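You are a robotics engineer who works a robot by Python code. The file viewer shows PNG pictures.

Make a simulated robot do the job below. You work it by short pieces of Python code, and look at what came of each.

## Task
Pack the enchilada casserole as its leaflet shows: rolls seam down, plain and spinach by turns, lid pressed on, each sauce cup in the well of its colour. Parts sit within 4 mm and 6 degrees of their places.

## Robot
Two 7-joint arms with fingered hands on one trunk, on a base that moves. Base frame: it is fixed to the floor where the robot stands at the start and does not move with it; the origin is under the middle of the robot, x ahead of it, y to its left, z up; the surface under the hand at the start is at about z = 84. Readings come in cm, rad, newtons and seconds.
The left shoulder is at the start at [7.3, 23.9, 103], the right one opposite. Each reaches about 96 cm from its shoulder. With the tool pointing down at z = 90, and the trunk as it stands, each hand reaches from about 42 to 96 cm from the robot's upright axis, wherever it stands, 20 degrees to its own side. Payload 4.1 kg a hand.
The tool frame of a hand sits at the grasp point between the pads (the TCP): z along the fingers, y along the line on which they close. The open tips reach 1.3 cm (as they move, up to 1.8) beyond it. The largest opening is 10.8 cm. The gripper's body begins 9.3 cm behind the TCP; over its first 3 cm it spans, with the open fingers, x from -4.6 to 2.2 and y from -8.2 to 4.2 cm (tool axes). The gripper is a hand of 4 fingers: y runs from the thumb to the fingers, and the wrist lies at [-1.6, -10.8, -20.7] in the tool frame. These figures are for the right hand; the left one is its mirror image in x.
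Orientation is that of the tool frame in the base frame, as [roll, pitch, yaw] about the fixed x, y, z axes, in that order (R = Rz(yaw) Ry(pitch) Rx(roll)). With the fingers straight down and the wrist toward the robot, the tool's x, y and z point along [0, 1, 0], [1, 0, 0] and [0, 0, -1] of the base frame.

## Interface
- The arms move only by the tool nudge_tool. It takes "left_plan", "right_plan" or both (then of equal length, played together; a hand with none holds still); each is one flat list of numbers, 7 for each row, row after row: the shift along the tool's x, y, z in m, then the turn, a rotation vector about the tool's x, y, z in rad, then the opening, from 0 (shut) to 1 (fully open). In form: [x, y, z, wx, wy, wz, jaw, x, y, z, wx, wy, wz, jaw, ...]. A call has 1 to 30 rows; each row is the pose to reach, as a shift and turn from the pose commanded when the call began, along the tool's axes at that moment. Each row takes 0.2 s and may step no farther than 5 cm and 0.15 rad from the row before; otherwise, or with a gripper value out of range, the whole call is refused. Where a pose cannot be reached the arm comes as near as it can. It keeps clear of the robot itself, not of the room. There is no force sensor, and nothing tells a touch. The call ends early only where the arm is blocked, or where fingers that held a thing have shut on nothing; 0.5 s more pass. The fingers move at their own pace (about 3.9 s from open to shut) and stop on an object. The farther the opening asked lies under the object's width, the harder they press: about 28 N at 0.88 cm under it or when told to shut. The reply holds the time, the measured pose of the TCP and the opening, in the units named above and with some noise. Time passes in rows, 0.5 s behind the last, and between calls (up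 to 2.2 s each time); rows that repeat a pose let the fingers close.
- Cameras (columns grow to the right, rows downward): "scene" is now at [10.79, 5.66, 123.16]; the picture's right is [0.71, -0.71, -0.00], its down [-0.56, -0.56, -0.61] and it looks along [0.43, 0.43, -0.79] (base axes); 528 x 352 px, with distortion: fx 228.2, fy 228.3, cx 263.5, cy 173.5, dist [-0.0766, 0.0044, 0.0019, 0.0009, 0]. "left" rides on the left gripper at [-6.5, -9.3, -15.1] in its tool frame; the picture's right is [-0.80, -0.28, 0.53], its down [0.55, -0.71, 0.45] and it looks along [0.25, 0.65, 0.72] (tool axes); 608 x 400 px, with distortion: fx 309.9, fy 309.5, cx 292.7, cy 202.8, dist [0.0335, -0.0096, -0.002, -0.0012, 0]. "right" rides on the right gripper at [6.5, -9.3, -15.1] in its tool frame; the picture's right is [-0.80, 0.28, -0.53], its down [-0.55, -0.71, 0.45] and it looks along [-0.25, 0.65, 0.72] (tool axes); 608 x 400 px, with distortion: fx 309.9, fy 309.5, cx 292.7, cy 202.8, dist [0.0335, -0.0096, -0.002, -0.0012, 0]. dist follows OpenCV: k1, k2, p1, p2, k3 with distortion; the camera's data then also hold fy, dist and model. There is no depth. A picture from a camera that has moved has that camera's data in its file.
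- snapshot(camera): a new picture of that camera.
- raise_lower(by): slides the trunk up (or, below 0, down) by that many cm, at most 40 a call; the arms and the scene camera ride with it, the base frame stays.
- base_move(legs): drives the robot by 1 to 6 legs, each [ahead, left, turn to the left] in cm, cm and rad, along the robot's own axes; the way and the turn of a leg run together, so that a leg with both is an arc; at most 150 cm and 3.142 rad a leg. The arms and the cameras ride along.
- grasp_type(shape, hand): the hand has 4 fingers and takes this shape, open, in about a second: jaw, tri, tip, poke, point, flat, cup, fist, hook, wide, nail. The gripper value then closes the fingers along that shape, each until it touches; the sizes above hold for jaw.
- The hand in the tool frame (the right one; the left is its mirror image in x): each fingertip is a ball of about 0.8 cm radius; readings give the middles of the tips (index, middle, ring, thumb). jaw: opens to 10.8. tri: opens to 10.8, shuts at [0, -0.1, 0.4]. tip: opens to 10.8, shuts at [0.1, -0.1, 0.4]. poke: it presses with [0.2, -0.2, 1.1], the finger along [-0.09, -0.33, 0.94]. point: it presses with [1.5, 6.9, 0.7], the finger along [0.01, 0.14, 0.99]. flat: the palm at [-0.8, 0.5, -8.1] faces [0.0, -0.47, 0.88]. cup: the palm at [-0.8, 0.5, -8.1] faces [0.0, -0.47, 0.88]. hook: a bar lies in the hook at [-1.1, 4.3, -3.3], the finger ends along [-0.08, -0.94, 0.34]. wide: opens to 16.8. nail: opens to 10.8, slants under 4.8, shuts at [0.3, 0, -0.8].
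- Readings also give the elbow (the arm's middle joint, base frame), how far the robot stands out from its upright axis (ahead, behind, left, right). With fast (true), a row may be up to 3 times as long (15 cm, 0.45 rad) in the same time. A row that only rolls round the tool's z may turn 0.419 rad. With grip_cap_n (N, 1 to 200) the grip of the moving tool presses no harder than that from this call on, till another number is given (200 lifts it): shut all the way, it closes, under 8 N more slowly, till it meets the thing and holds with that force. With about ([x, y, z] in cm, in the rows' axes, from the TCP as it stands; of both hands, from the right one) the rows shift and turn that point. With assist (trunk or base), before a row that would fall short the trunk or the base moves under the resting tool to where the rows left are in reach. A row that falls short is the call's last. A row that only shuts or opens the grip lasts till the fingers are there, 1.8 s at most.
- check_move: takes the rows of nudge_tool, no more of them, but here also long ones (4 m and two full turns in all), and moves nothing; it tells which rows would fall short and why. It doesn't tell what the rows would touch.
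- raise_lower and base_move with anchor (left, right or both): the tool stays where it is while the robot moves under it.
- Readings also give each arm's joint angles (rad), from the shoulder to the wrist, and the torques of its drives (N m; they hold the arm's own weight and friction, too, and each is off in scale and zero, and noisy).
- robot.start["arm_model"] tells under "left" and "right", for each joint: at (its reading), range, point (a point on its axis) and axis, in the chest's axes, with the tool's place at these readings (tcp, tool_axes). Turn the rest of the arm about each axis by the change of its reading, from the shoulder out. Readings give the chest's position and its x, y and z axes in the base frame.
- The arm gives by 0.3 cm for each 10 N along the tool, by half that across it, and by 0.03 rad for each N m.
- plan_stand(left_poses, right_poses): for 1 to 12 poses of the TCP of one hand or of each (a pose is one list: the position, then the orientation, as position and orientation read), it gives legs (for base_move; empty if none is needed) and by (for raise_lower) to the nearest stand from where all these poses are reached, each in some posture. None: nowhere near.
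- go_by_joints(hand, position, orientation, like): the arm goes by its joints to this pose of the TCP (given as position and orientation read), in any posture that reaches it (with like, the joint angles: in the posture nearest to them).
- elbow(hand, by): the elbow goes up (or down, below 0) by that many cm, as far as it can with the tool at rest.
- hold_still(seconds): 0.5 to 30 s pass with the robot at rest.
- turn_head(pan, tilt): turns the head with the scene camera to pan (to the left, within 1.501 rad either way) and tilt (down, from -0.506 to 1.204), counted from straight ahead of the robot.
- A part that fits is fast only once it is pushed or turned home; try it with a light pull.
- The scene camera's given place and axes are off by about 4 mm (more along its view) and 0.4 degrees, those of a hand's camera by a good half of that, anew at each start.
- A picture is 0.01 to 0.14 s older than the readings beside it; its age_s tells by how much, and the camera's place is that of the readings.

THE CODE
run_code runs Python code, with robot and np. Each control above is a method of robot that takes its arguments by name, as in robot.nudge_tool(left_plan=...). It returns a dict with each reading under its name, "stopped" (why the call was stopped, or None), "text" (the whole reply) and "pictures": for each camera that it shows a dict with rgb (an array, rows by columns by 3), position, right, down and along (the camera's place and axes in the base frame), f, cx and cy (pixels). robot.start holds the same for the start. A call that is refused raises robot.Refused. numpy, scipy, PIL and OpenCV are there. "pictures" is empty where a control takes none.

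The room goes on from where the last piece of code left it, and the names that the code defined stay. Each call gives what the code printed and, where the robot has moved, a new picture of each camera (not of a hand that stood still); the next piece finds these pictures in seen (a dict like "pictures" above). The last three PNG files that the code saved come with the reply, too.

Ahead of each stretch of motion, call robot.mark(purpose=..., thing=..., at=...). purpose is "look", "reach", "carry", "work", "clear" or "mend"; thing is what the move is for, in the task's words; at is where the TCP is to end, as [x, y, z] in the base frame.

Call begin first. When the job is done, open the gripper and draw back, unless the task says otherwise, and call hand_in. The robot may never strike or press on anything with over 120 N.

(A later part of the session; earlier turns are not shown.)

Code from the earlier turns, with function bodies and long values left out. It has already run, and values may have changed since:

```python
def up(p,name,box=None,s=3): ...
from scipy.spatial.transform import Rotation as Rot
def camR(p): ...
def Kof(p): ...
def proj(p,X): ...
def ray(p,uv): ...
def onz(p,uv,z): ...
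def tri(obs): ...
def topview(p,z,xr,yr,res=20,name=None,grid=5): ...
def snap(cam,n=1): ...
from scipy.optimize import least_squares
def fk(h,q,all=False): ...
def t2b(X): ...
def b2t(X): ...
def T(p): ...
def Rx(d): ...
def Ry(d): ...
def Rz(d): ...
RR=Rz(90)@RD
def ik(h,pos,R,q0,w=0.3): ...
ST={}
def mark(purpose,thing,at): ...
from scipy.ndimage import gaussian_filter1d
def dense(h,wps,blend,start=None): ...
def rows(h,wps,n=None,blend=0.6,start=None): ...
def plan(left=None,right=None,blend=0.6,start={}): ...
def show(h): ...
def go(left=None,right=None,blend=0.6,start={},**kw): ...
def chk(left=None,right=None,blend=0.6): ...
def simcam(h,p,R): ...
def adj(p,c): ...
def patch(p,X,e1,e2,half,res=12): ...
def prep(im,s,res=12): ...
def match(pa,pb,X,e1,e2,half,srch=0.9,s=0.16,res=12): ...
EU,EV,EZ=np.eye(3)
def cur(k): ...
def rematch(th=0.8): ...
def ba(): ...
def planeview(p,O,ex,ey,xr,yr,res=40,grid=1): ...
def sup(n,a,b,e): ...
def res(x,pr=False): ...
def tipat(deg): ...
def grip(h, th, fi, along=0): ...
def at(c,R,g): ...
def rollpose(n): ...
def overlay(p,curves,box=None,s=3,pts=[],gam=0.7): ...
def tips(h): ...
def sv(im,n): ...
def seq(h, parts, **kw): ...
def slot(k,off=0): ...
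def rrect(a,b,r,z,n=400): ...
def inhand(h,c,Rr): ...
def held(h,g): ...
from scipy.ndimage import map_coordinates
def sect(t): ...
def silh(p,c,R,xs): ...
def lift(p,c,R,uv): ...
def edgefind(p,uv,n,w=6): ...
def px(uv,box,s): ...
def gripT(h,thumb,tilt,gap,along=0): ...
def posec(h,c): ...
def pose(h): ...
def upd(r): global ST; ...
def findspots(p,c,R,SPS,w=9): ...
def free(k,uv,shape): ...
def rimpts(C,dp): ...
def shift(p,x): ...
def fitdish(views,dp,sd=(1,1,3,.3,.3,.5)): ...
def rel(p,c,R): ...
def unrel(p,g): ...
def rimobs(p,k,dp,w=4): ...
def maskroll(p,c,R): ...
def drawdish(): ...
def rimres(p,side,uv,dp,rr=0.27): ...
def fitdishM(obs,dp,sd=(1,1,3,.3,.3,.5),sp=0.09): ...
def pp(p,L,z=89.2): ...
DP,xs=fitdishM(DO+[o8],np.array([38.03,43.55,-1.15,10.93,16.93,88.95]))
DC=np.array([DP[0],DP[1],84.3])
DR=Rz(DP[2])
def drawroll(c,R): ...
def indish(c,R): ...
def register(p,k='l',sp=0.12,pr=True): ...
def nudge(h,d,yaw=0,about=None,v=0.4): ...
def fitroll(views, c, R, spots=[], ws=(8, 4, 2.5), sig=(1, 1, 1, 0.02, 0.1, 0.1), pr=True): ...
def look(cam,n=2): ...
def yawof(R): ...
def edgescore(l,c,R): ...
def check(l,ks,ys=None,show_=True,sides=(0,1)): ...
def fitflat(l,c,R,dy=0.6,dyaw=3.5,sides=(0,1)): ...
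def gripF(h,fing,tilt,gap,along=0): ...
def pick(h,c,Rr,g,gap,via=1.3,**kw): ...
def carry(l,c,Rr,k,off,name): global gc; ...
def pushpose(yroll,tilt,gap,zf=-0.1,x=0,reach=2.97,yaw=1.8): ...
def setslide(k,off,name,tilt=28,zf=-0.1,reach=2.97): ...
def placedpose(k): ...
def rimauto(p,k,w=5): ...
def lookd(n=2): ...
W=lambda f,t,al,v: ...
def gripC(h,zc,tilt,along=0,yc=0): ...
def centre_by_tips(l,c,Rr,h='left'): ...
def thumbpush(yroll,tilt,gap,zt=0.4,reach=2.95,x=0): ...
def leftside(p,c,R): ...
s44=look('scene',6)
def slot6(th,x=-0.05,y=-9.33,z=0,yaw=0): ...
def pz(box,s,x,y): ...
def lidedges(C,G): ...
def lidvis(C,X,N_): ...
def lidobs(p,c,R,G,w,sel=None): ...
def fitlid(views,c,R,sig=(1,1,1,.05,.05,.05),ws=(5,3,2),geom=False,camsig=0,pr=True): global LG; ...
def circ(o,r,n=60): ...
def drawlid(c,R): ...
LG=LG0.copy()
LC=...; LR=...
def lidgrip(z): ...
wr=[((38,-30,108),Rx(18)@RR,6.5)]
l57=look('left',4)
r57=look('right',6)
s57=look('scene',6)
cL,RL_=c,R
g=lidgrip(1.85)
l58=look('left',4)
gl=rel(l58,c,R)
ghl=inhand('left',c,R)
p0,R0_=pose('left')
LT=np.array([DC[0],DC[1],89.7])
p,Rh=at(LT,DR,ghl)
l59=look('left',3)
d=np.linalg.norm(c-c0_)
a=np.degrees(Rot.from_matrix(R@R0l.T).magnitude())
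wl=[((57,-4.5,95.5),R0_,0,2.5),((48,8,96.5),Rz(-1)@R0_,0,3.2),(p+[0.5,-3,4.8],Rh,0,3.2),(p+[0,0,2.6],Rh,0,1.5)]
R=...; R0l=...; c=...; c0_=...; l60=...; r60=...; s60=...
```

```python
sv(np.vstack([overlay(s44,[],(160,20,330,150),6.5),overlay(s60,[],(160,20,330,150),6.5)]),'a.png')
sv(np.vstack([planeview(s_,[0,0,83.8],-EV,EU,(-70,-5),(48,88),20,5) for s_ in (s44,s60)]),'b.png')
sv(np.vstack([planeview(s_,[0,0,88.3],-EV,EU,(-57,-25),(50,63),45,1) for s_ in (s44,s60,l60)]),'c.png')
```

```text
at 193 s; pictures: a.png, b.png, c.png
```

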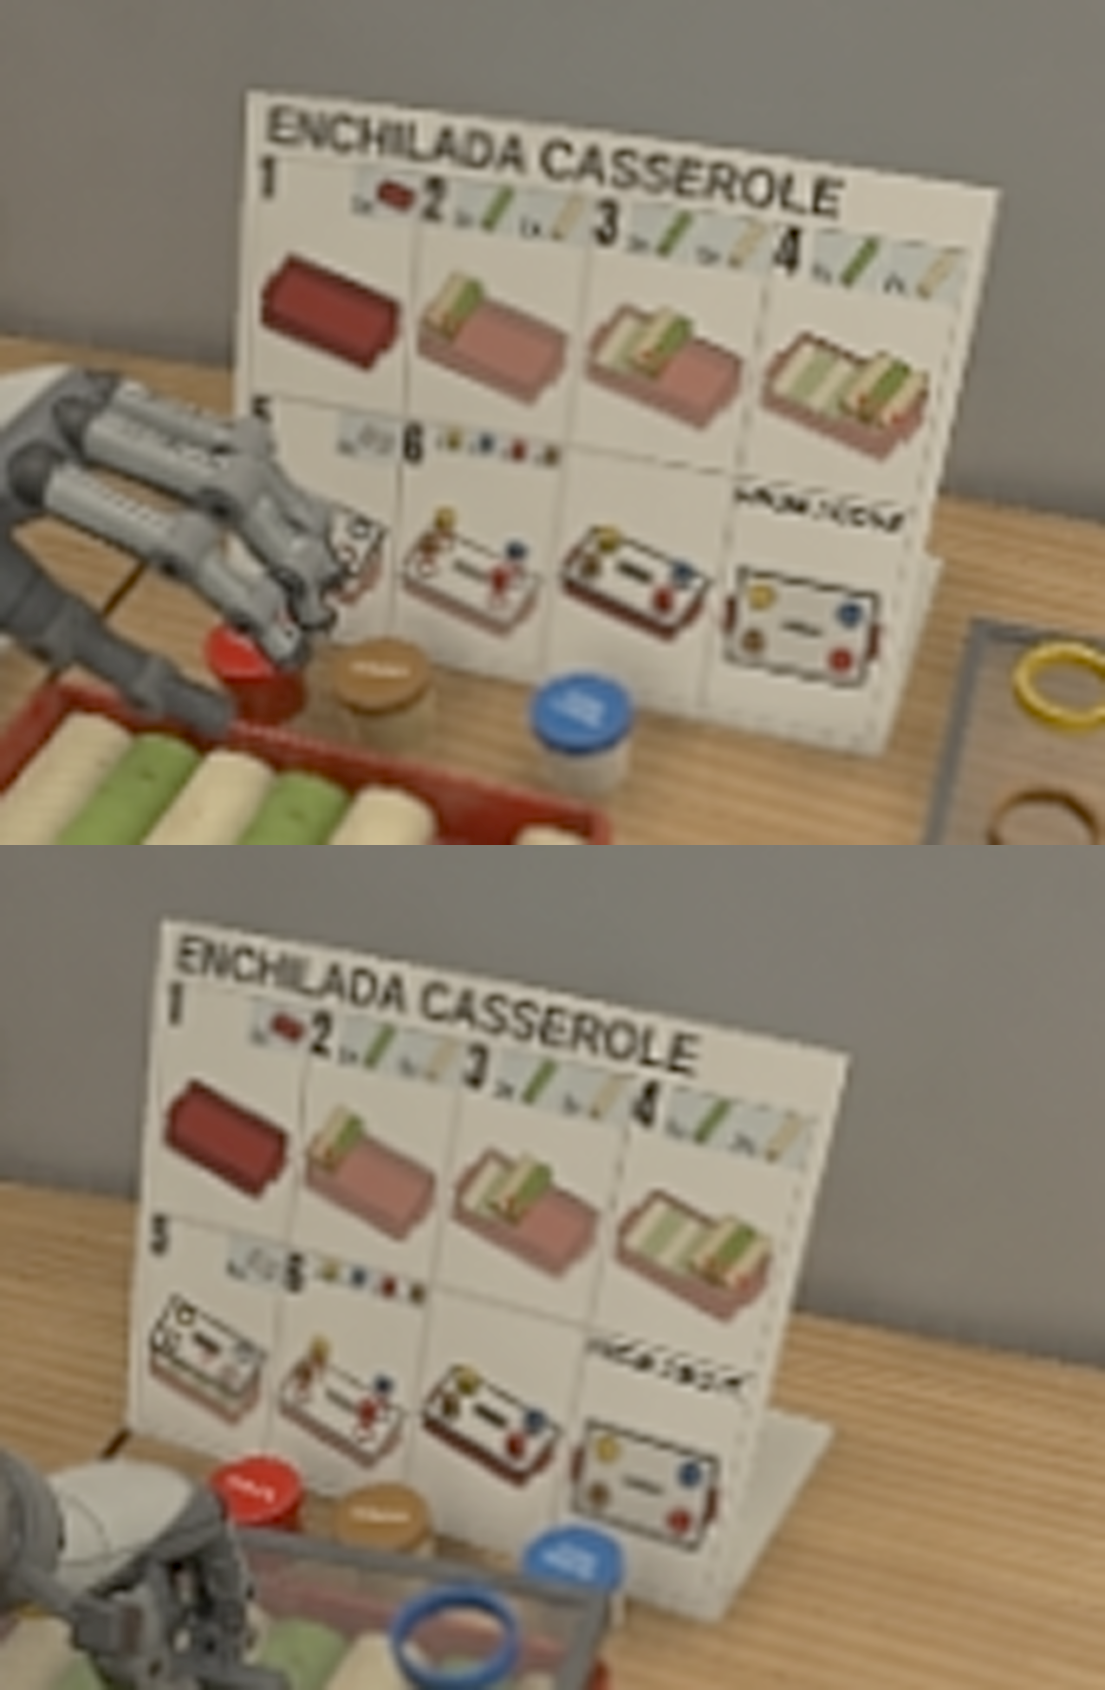

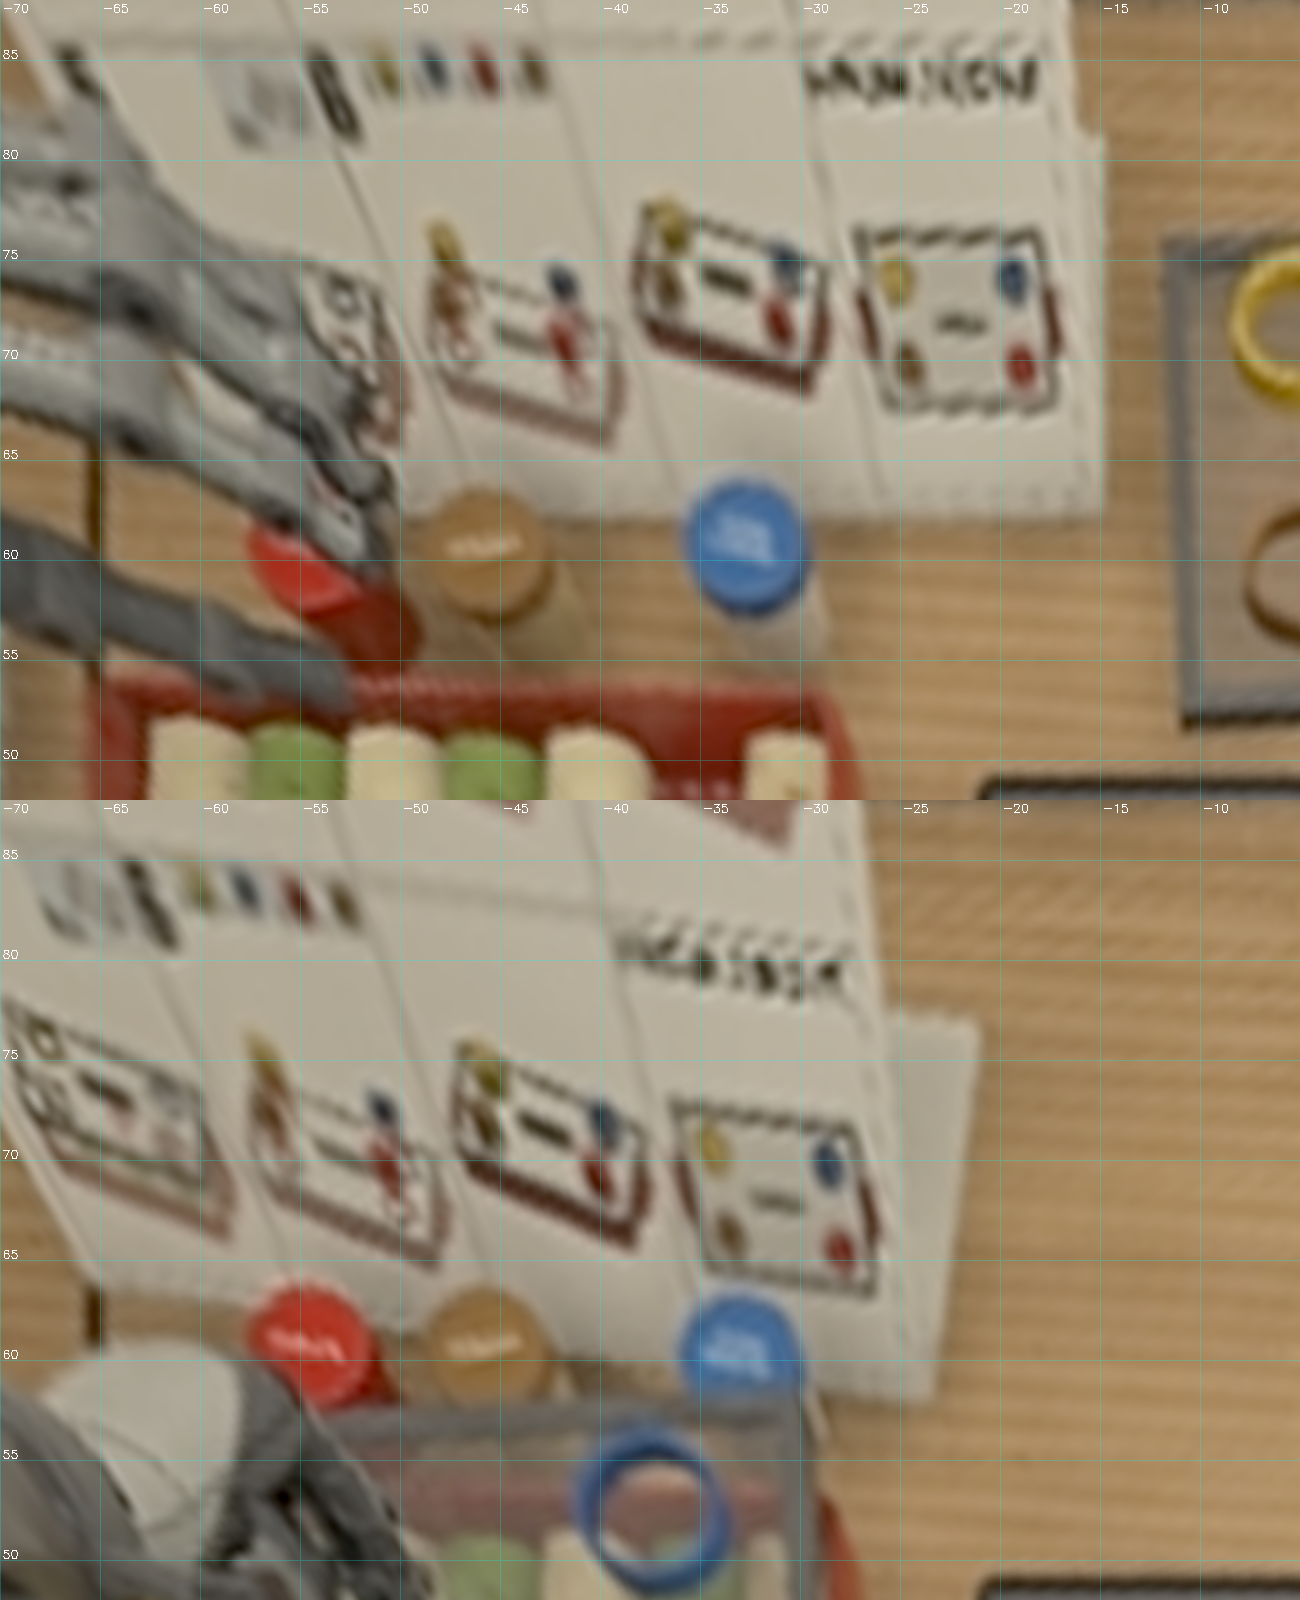

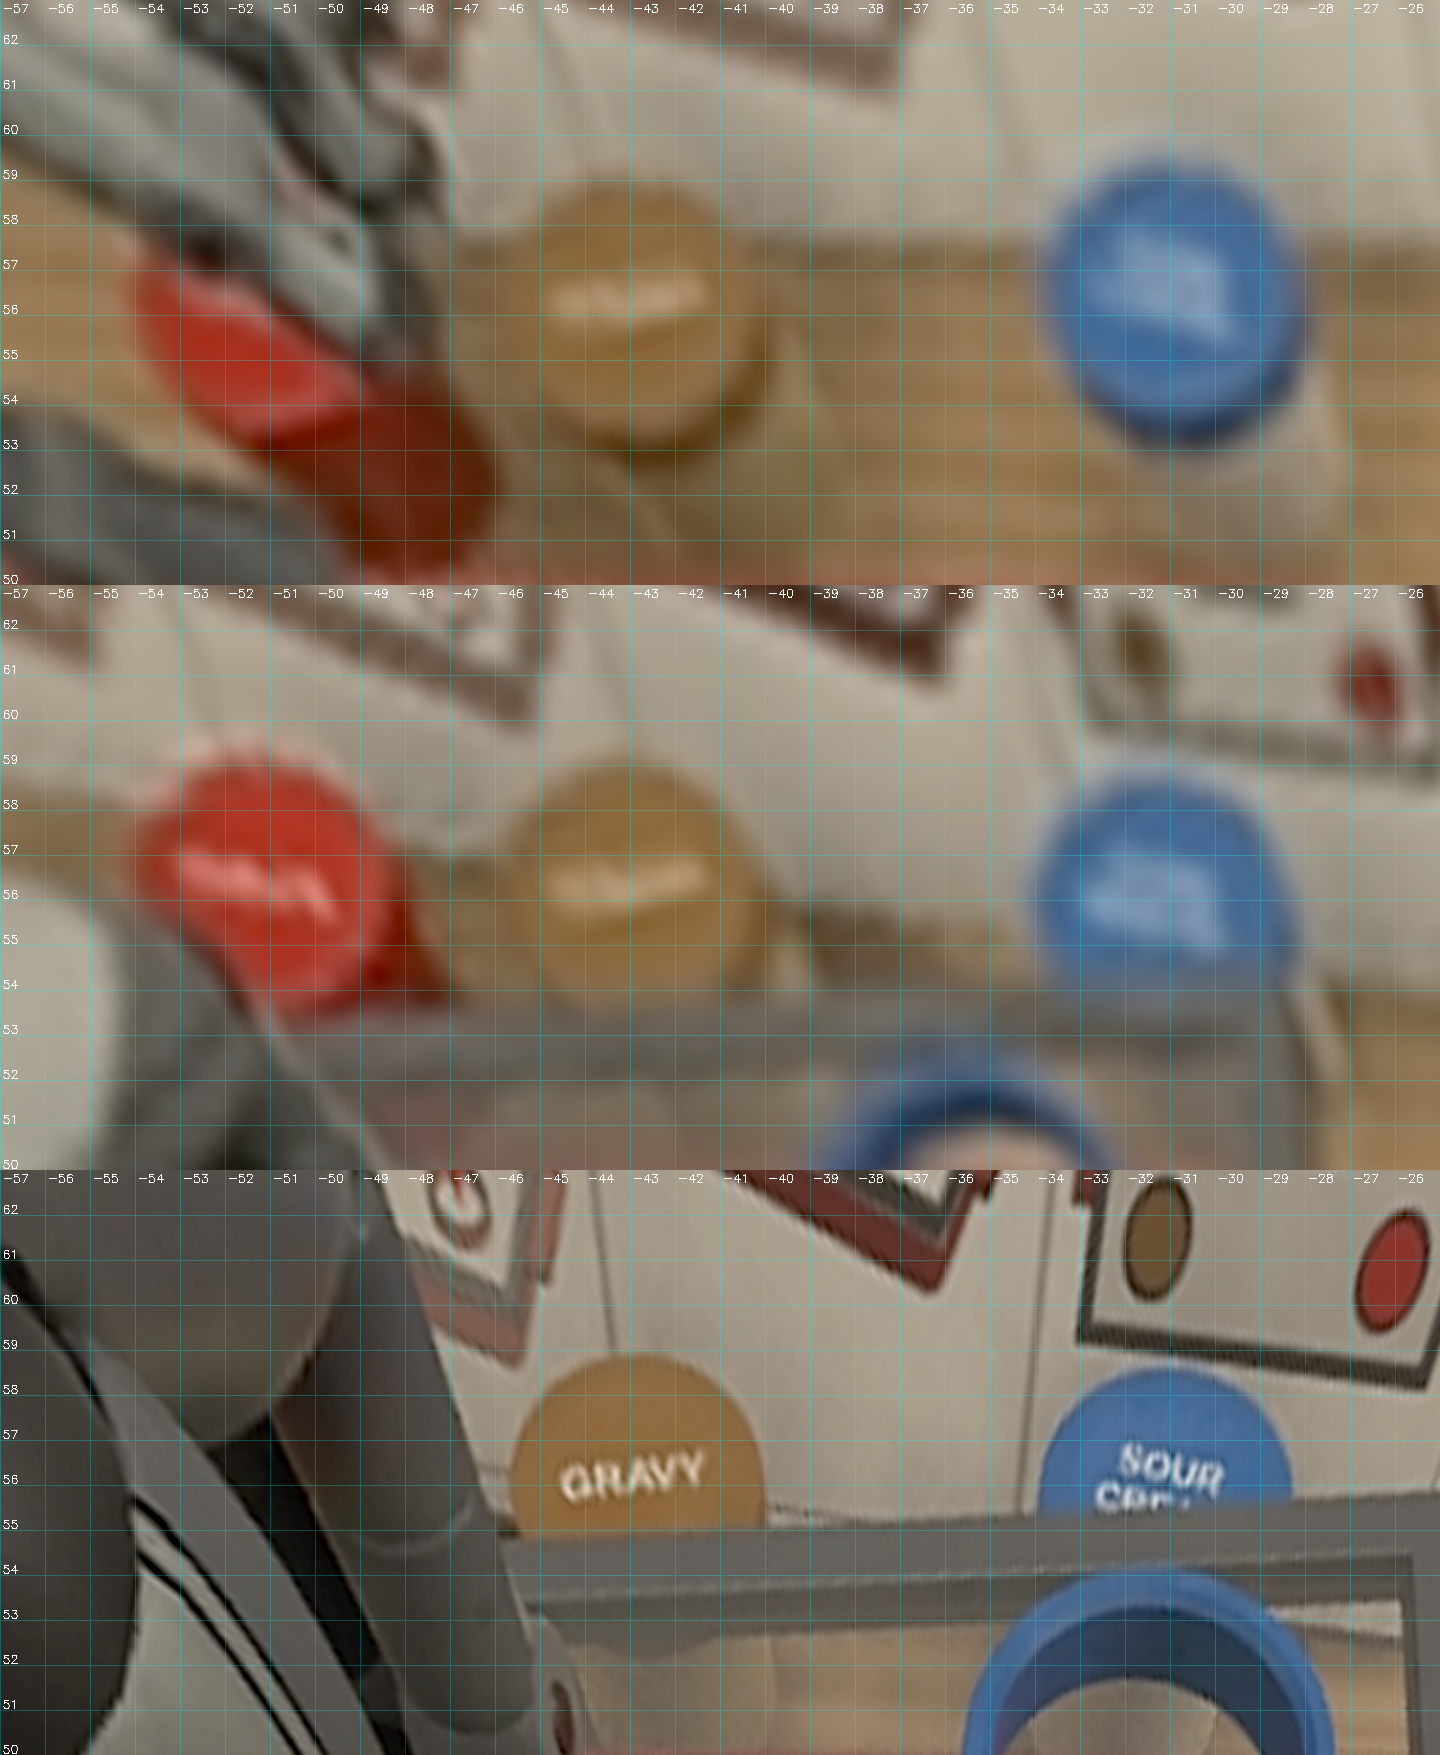

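```python
def lidspots(obs,c,R,sig=(.5,.5,.5,.1,.1,.1)):
    def f(x):
        c_,R_=c+x[:3],Rot.from_rotvec(x[3:]).as_matrix()@R
        return np.concatenate([x/np.array(sig)]+[proj(p,R_@np.array(X)+c_)[0]-uv for p,X,uv in obs])
    s=least_squares(f,np.zeros(6)); print(np.round(s.fun[6:],1)); return c+s.x[:3],Rot.from_rotvec(s.x[3:]).as_matrix()@R
a_,b_=LG[:2]
c,R=lidspots([(l60,(a_,-b_,0),pz((0,0),2.6,1113,71)),(s60,(-a_,-b_,0),pz((110,100),8,968,738)),(r60,(-a_,-b_,0),pz((205,60),9,308,430)),(l60,(5.81,-11.22,1.36),pz((0,0),2.6,1034,272)),(s60,(-5.81,-11.22,.7),pz((110,100),8,855,570)),(r60,(-5.81,11.22,.7),pz((205,60),9,628,255)),(l60,(0,-4.93,2.6),pz((0,0),2.6,910,555))],*unrel(l60,gl))
indish(c,R)
selS=lambda X,N_,uv:(X[:,1]<-3)|((X[:,0]<-11)&(X[:,1]<13))
c1,R1=fitlid([l60],c,R,ws=(5,2.5,1.5)); indish(c1,R1)
c2,R2=fitlid([l60,(s60,selS),r60],c1,R1,ws=(1.5,1.25),camsig=1); indish(c2,R2)
print(np.round((tips('left')-c1)@R1,2),ST['left_fingertips'])
sv(overlay(l60,drawlid(c1,R1)+drawdish(),None,2.6),'a.png'); sv(overlay(s60,drawlid(c1,R1)+drawdish(),(110,100,280,220),8),'b.png'); sv(overlay(r60,drawlid(c1,R1)+drawdish(),(205,60,335,190),9),'c.png')
```

```text
[ 1.3 -0.2  1.6  2.2 -0.7 -1.4 -2.7  0.8  0.7  0.5 -0.3  0.1  0.6 -0.8]
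in dish [0.06 0.02 7.6 ] rpy [-0.9  1.   4.4]
lid [38.12 43.71 92.16] rpy [ 0.11 -0.43  3.13] [(74, 0.11)]
in dish [0.11 0.14 7.76] rpy [ 0.1 -0.4  4.3]
lid [38.18 43.77 92.15] rpy [ 0.11 -0.39  3.1 ] [(74, 0.03), (97, 0.13), (173, 0.19)]
in dish [0.16 0.2  7.75] rpy [ 0.1 -0.4  4.3]
[[ 1.26 -1.24  1.35]
 [ 1.22  0.46  1.31]
 [ 1.29  2.37  1.73]
 [-1.44 -0.26  1.49]] [[-0.73, 1.36, 0.35], [0.96, 1.2, 0.39], [2.87, 1.13, -0.04], [0.05, -1.4, 0.23]]
at 193 s; pictures: a.png, b.png, c.png
```

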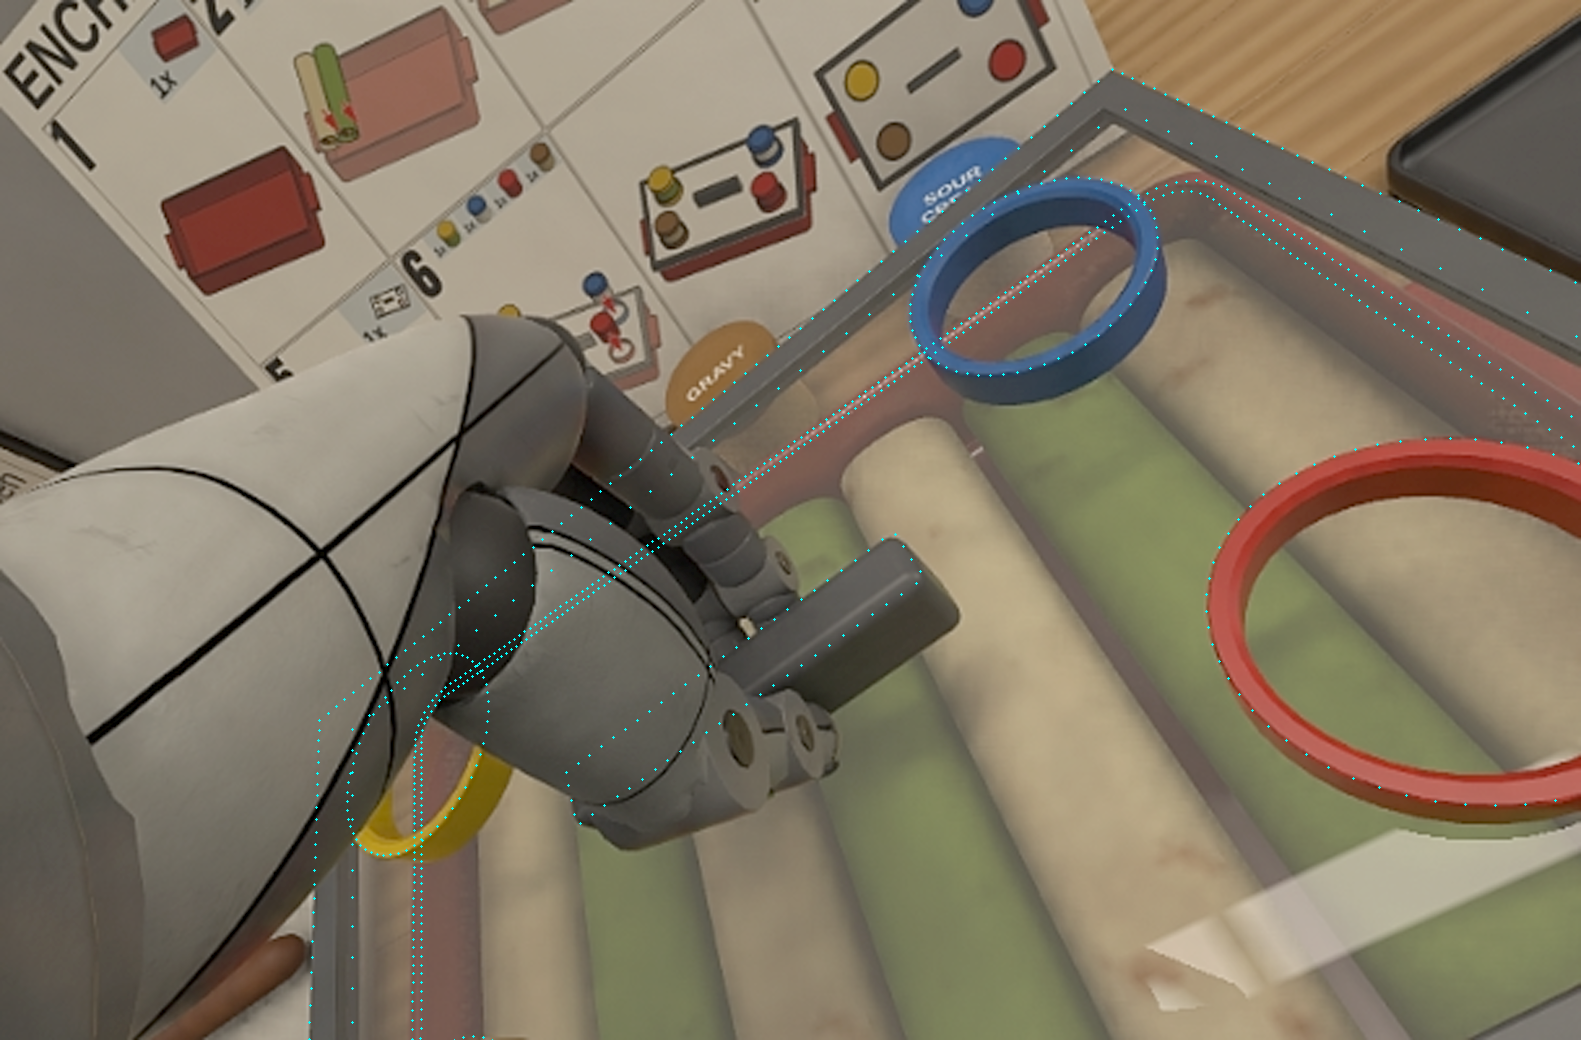

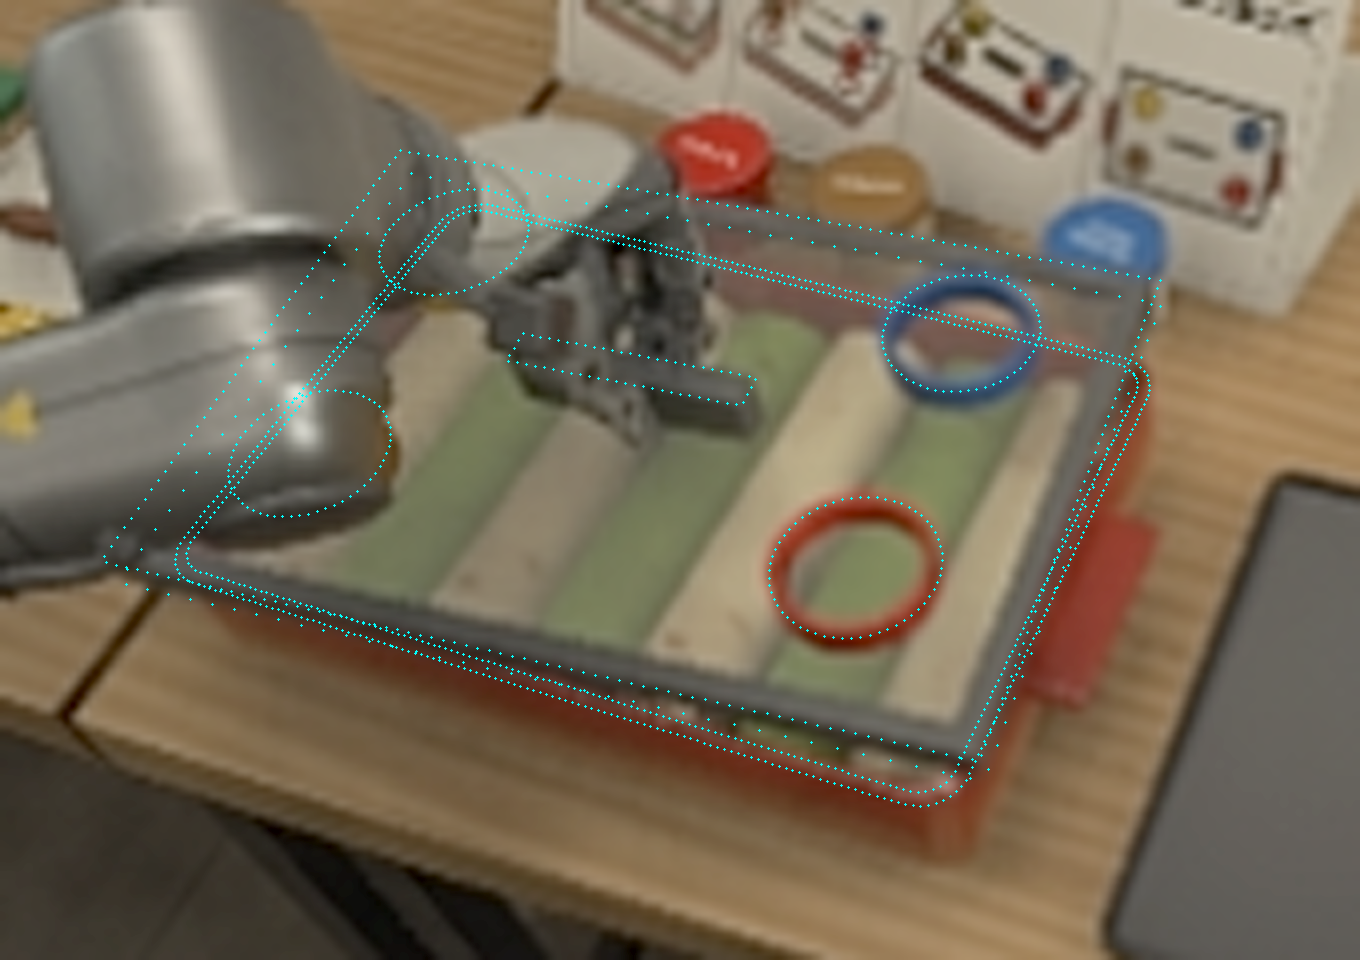

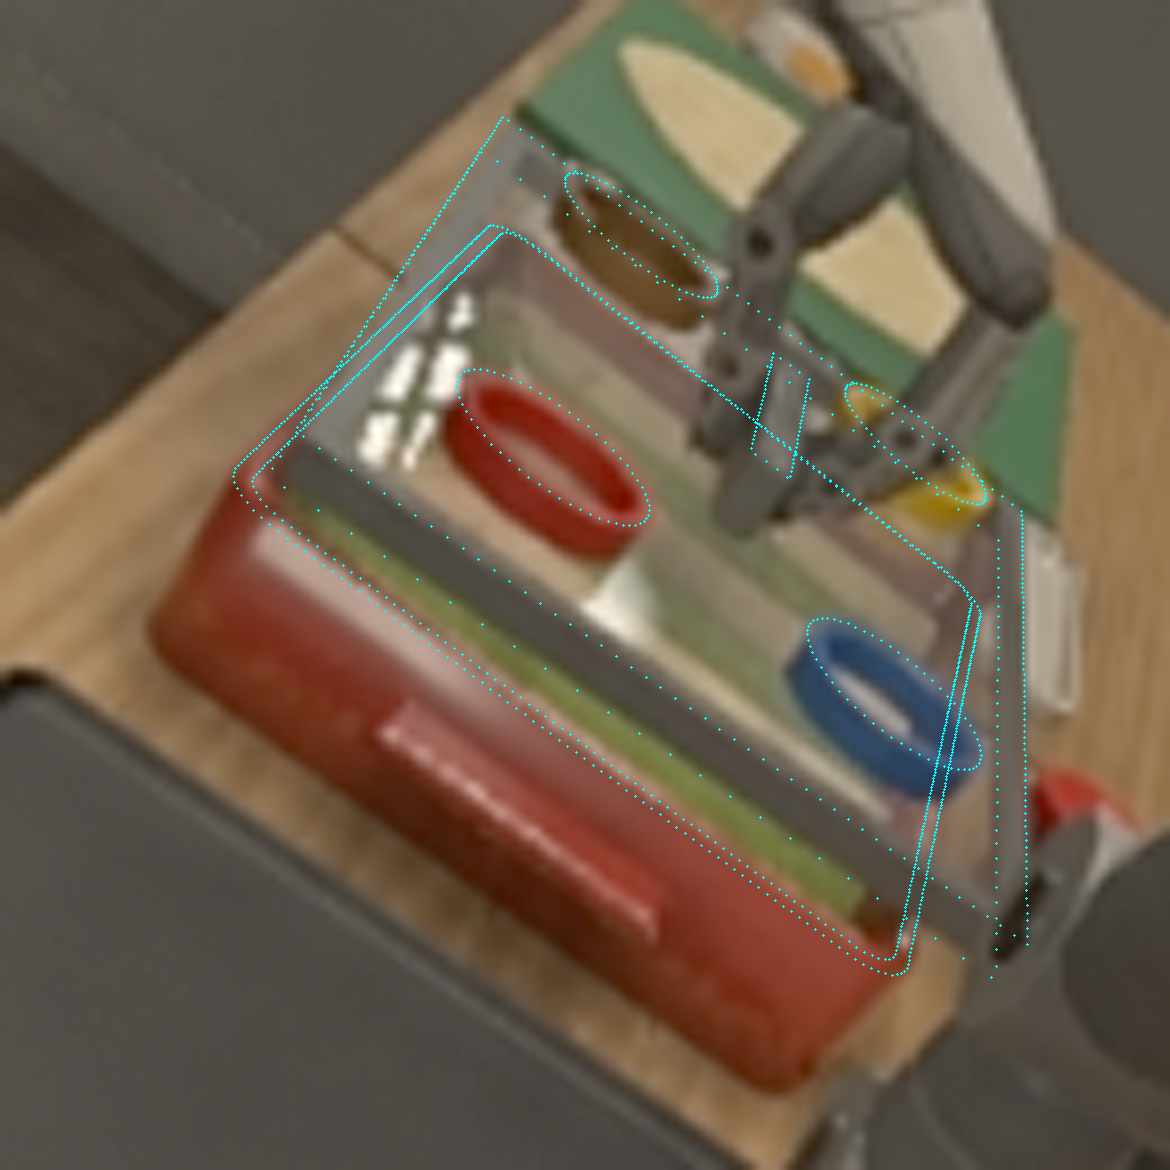

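```python
gl=rel(l60,c1,R1); l=look('left',3); ghl=inhand('left',*unrel(l,gl))
p,Rh=at(DC+[0,0,6.8],DR,ghl)
mark('carry','lid',p-[0,0,1.5])
seq('left',[[(p,Rh,0,0.35)]],blend=0.5)
l61=look('left',6); r61=look('right',8); s61=look('scene',6); c0_,R0l=unrel(l61,gl); indish(c0_,R0l)
c1,R1=fitlid([l61],c0_,R0l,ws=(5,2.5,1.5)); indish(c1,R1)
sv(overlay(l61,drawlid(c1,R1)[:1]+drawdish(),None,2.6),'a.png')
sv(planeview(l61,DC+[0,0,4.69],-DR[:,1],DR[:,0],(-20,20),(-9,14),42),'b.png')
sv(overlay(r61,drawlid(c1,R1)[:2],(205,60,335,190),9),'c.png')
print(np.round((l61['position']-DC)@DR,2))
```

```text
rows 4 []
left [38.18 43.28 92.72] x [ 0.094  0.996 -0.003] z [-0.005 -0.003 -1.   ] gap 0.91 elbow [ -0.  66. 114.] q [ 0.09  1.28 -0.47  2.34  0.6  -1.08  0.93]
in dish [0.06 0.04 6.67] rpy [ 0.1 -0.1 -0.1]
lid [38.03 43.64 91.09] rpy [ 0.16 -0.77 -1.72] [(74, 0.08)]
in dish [0.01 0.06 6.69] rpy [ 0.2 -0.8 -0.5]
[-9.98 -6.23 23.62]
at 195 s; pictures: scene, left, a.png, b.png, c.png
```

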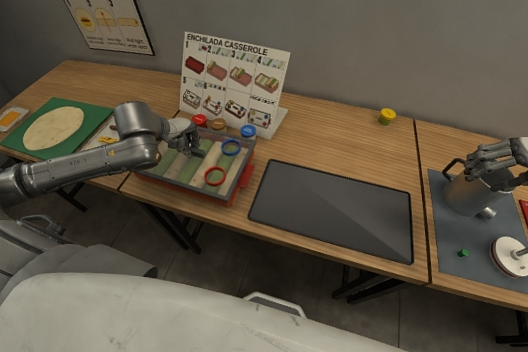

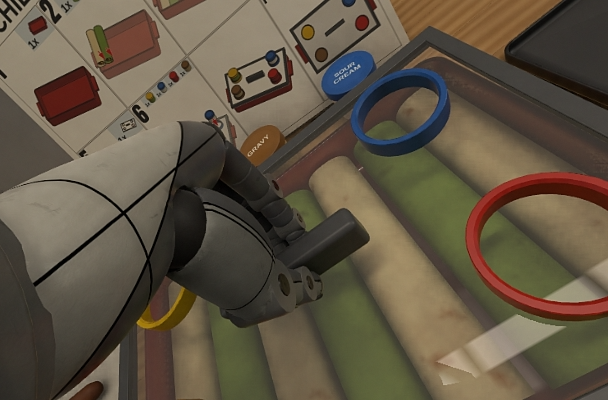

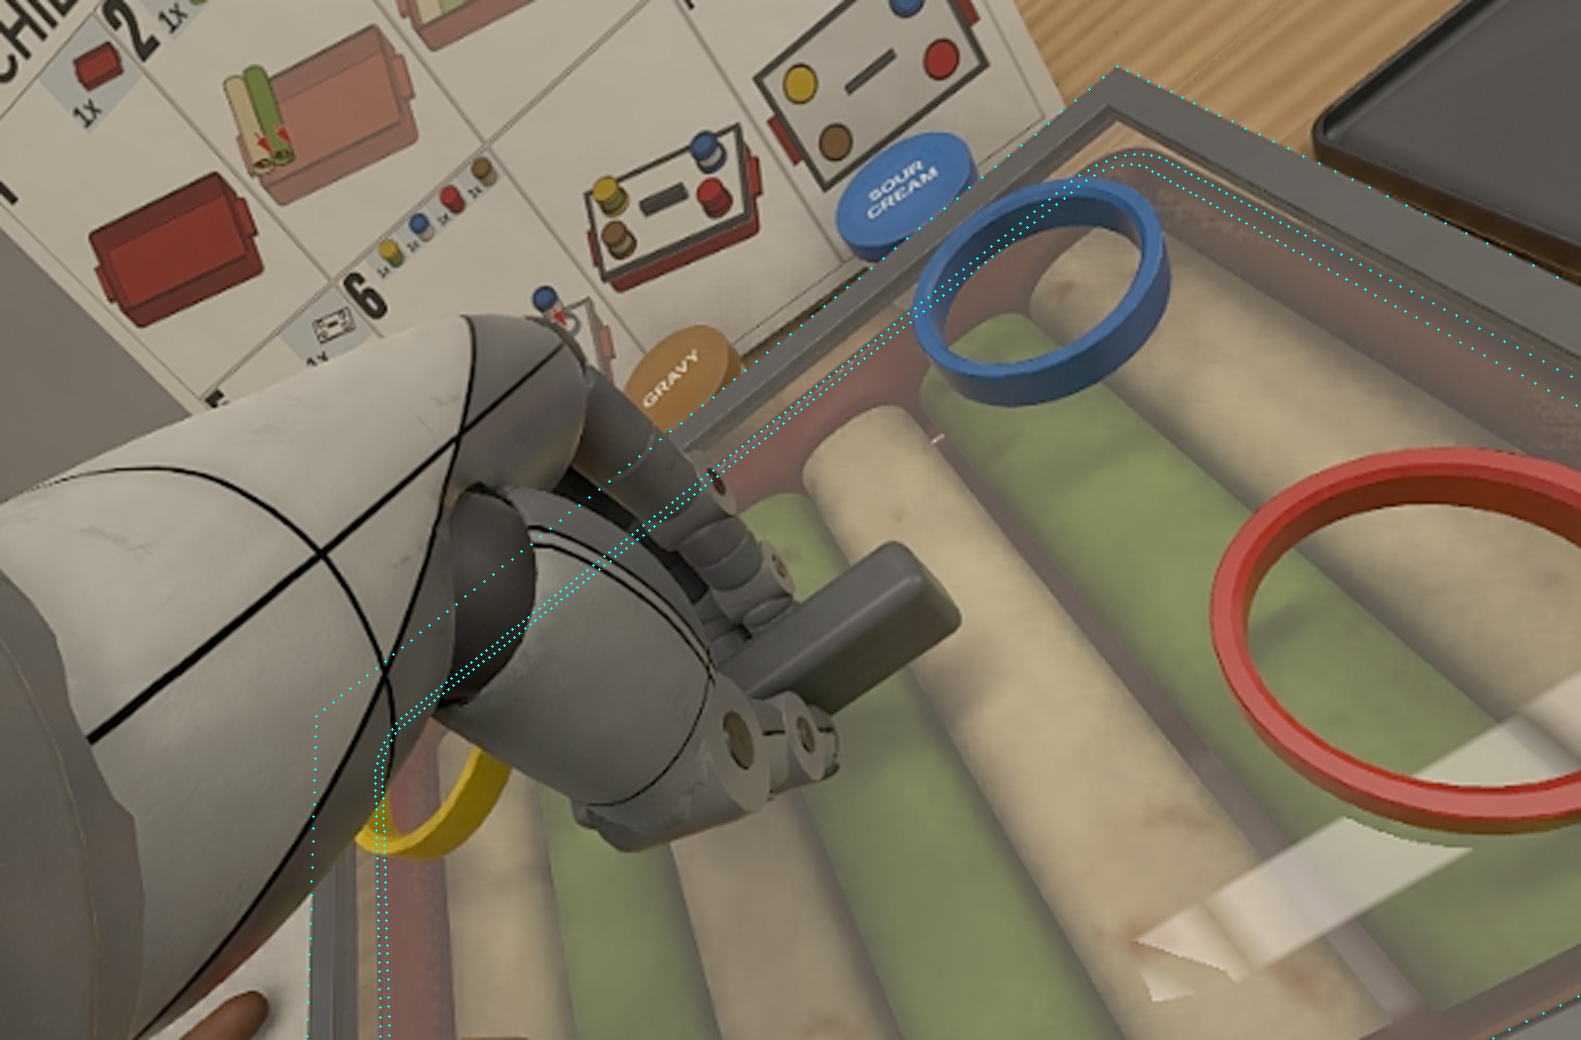

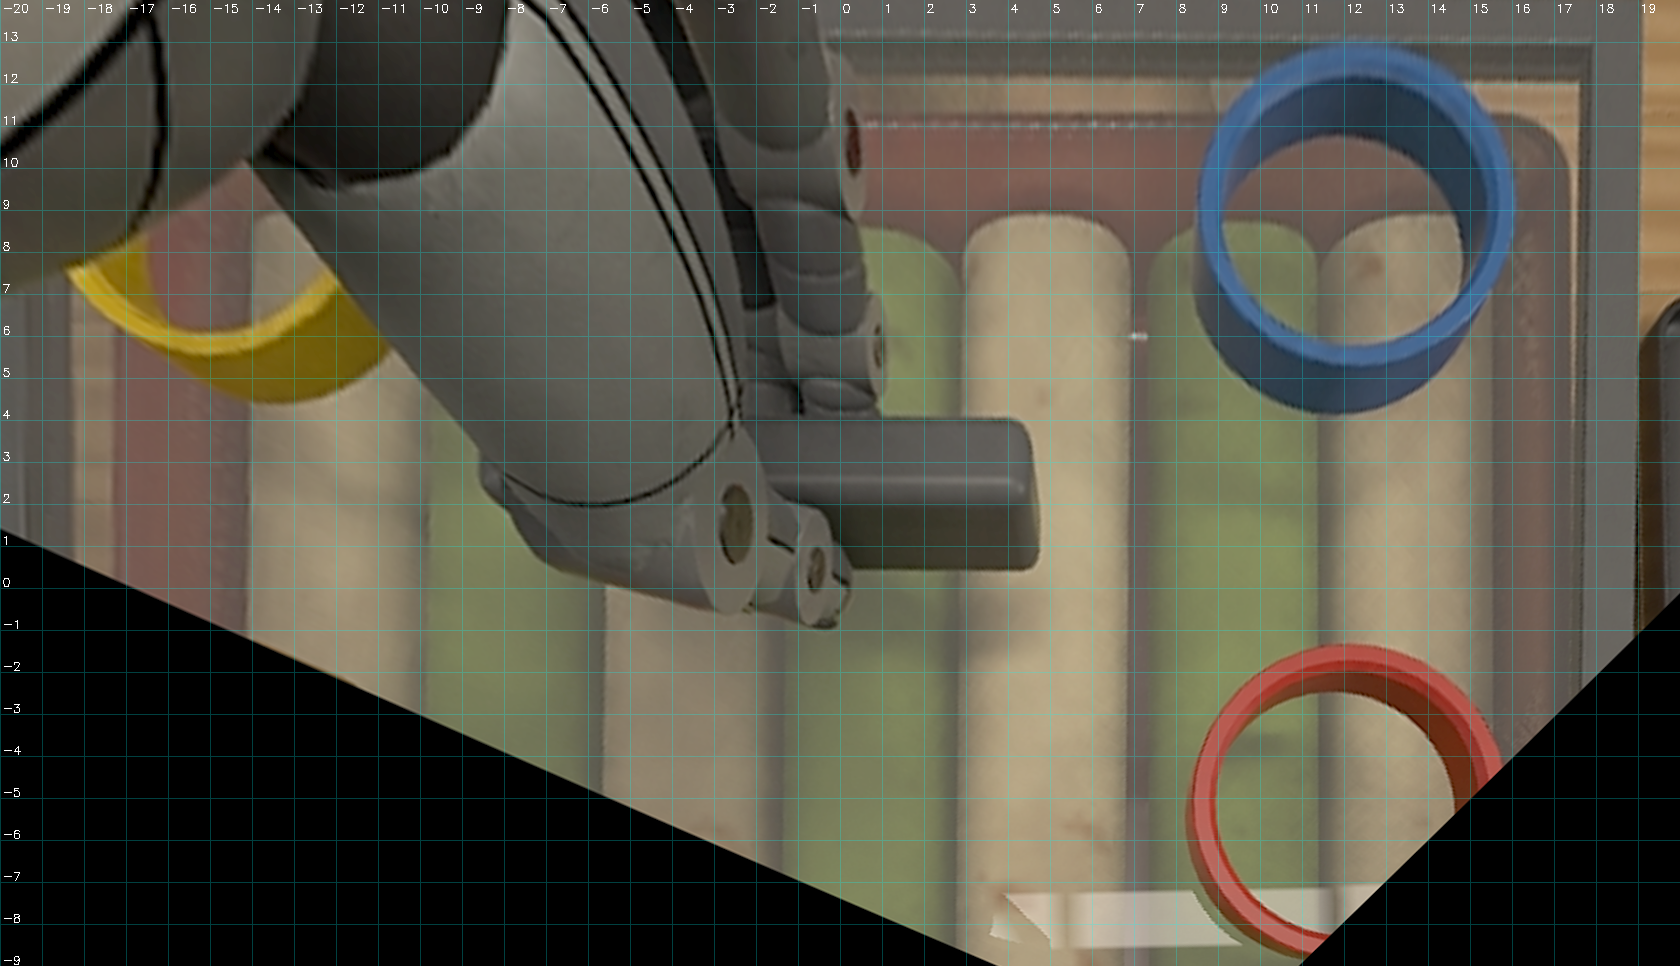

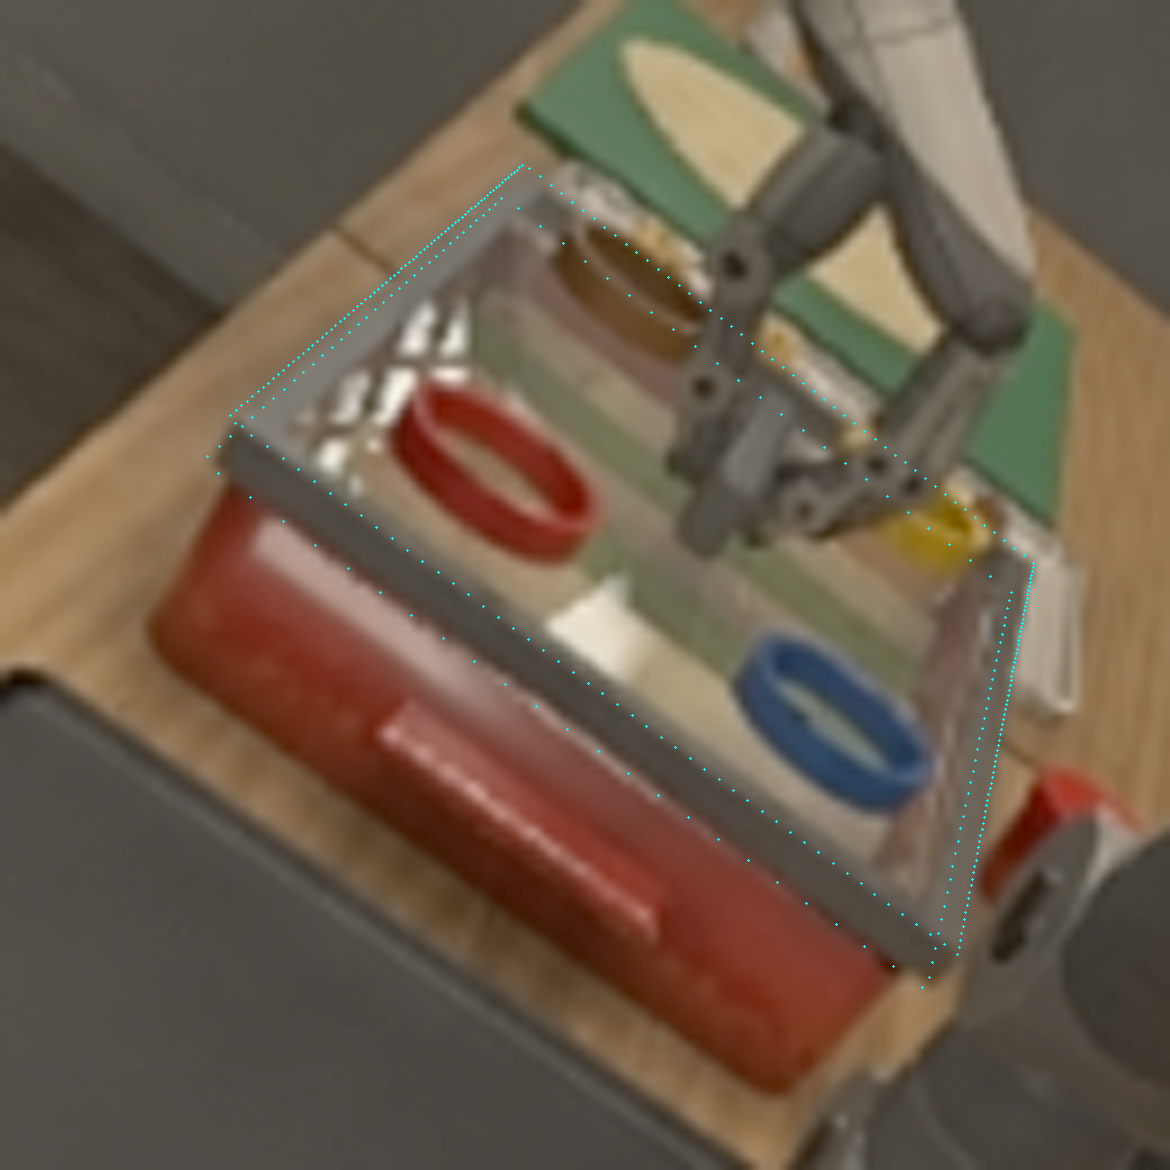

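```python
def dishthru(p,w=0.45,pr=True):
    # the rim's outer edge seen through the lid: red to table colour
    obs=[]
    for side,ax,sg,ts,e in (('far',0,1,np.arange(-8,-1.5,.5),11.32),('right',1,-1,np.arange(3,9,.5),17.3),('left',1,1,np.arange(1.2,5,.5),17.4)):
        for t in ts:
            s=np.arange(e-w,e+w,.01); X=np.zeros((len(s),3)); X[:,ax]=sg*s; X[:,1-ax]=t; X[:,2]=4.69; uv=proj(p,X@DR.T+DC)
            I=np.stack([map_coordinates(p['rgb'][...,k].astype(float),[uv[:,1],uv[:,0]],order=1) for k in range(3)],1); g=gaussian_filter1d(I[:,1],5,order=1); j=g.argmax()
            if g[j]>0.4 and 3<j<len(s)-4: obs.append((side,uv[j]))
    def f(x):
        dp=np.array(DP,float); dp[:3]+=x; return np.r_[x/[.3,.3,.2]*.3,[rimres(p,s_,uv,dp) for s_,uv in obs]]
    s=least_squares(f,np.zeros(3),loss='soft_l1',f_scale=.3)
    if pr: print('dish off',np.round(s.x,2),{k:(sum(a==k for a,_ in obs),round(float(np.median([r_ for r_,(a,_) in zip(s.fun[3:],obs) if a==k] or [0])),2)) for k in ('far','right','left')})
    return DC+[s.x[0],s.x[1],0],Rz(s.x[2])@DR
dishthru(l60); dc,dr=dishthru(l61)
ghl=inhand('left',c1,R1); gl=rel(l61,c1,R1)
p,Rh=at(dc+[0,0,6.4],dr,ghl)
seq('left',[[(p,Rh,0,0.3)]],blend=0.3)
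def lidstate(show_=True):
    global gl,ghl
    l=look('left',6); c0_,R0l=unrel(l,gl); c1,R1=fitlid([l],c0_,R0l,ws=(6,3,1.5)); dc,dr=dishthru(l)
    print('lid on dish',np.round((c1-dc)@dr,2),np.round(Rot.from_matrix(dr.T@R1).as_euler('xyz',degrees=True),2),'torques',ST['left_joint torques']); print(np.round((tips('left')-c1)@R1,2).tolist())
    gl=rel(l,c1,R1); ghl=inhand('left',c1,R1)
    if show_:
        sv(planeview(l,DC+[0,0,4.69],-DR[:,1],DR[:,0],(-20,20),(-12,14),42),'b.png')
        r=look('right',8); sv(overlay(r,[],(205,60,335,190),8),'c.png')
    return l,c1,R1,dc,dr
l62,c1,R1,dc,dr=lidstate()
```

```text
dish off [-0.37 -0.14 -0.06] {'far': (12, -0.02), 'right': (10, 0.34), 'left': (8, 0.49)}
dish off [-0.   -0.08 -0.07] {'far': (13, -0.01), 'right': (12, 0.0), 'left': (8, -0.04)}
rows 2 []
left [38.05 42.97 92.52] x [ 0.084  0.996 -0.006] z [-0.018 -0.004 -1.   ] gap 0.85 elbow [  0.  66. 114.] q [ 0.1   1.27 -0.48  2.33  0.6  -1.1   0.94]
lid [37.68 43.38 90.71] rpy [ 0.03 -0.31 -0.48] [(41, 0.35)]
dish off [-0.22 -0.07  0.65] {'far': (9, -0.05), 'right': (12, -0.11), 'left': (5, -0.63)}
lid on dish [-0.12 -0.12  6.31] [ 0.03 -0.31  0.07] torques [9.58, 15.76, 9.53, 5.2, -1.57, 0.66, 0.15]
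[[1.31, -1.36, 1.3], [1.44, 0.49, 1.25], [1.76, 2.33, 1.57], [-1.11, -0.13, 1.55]]
at 196 s; pictures: scene, b.png, c.png
```

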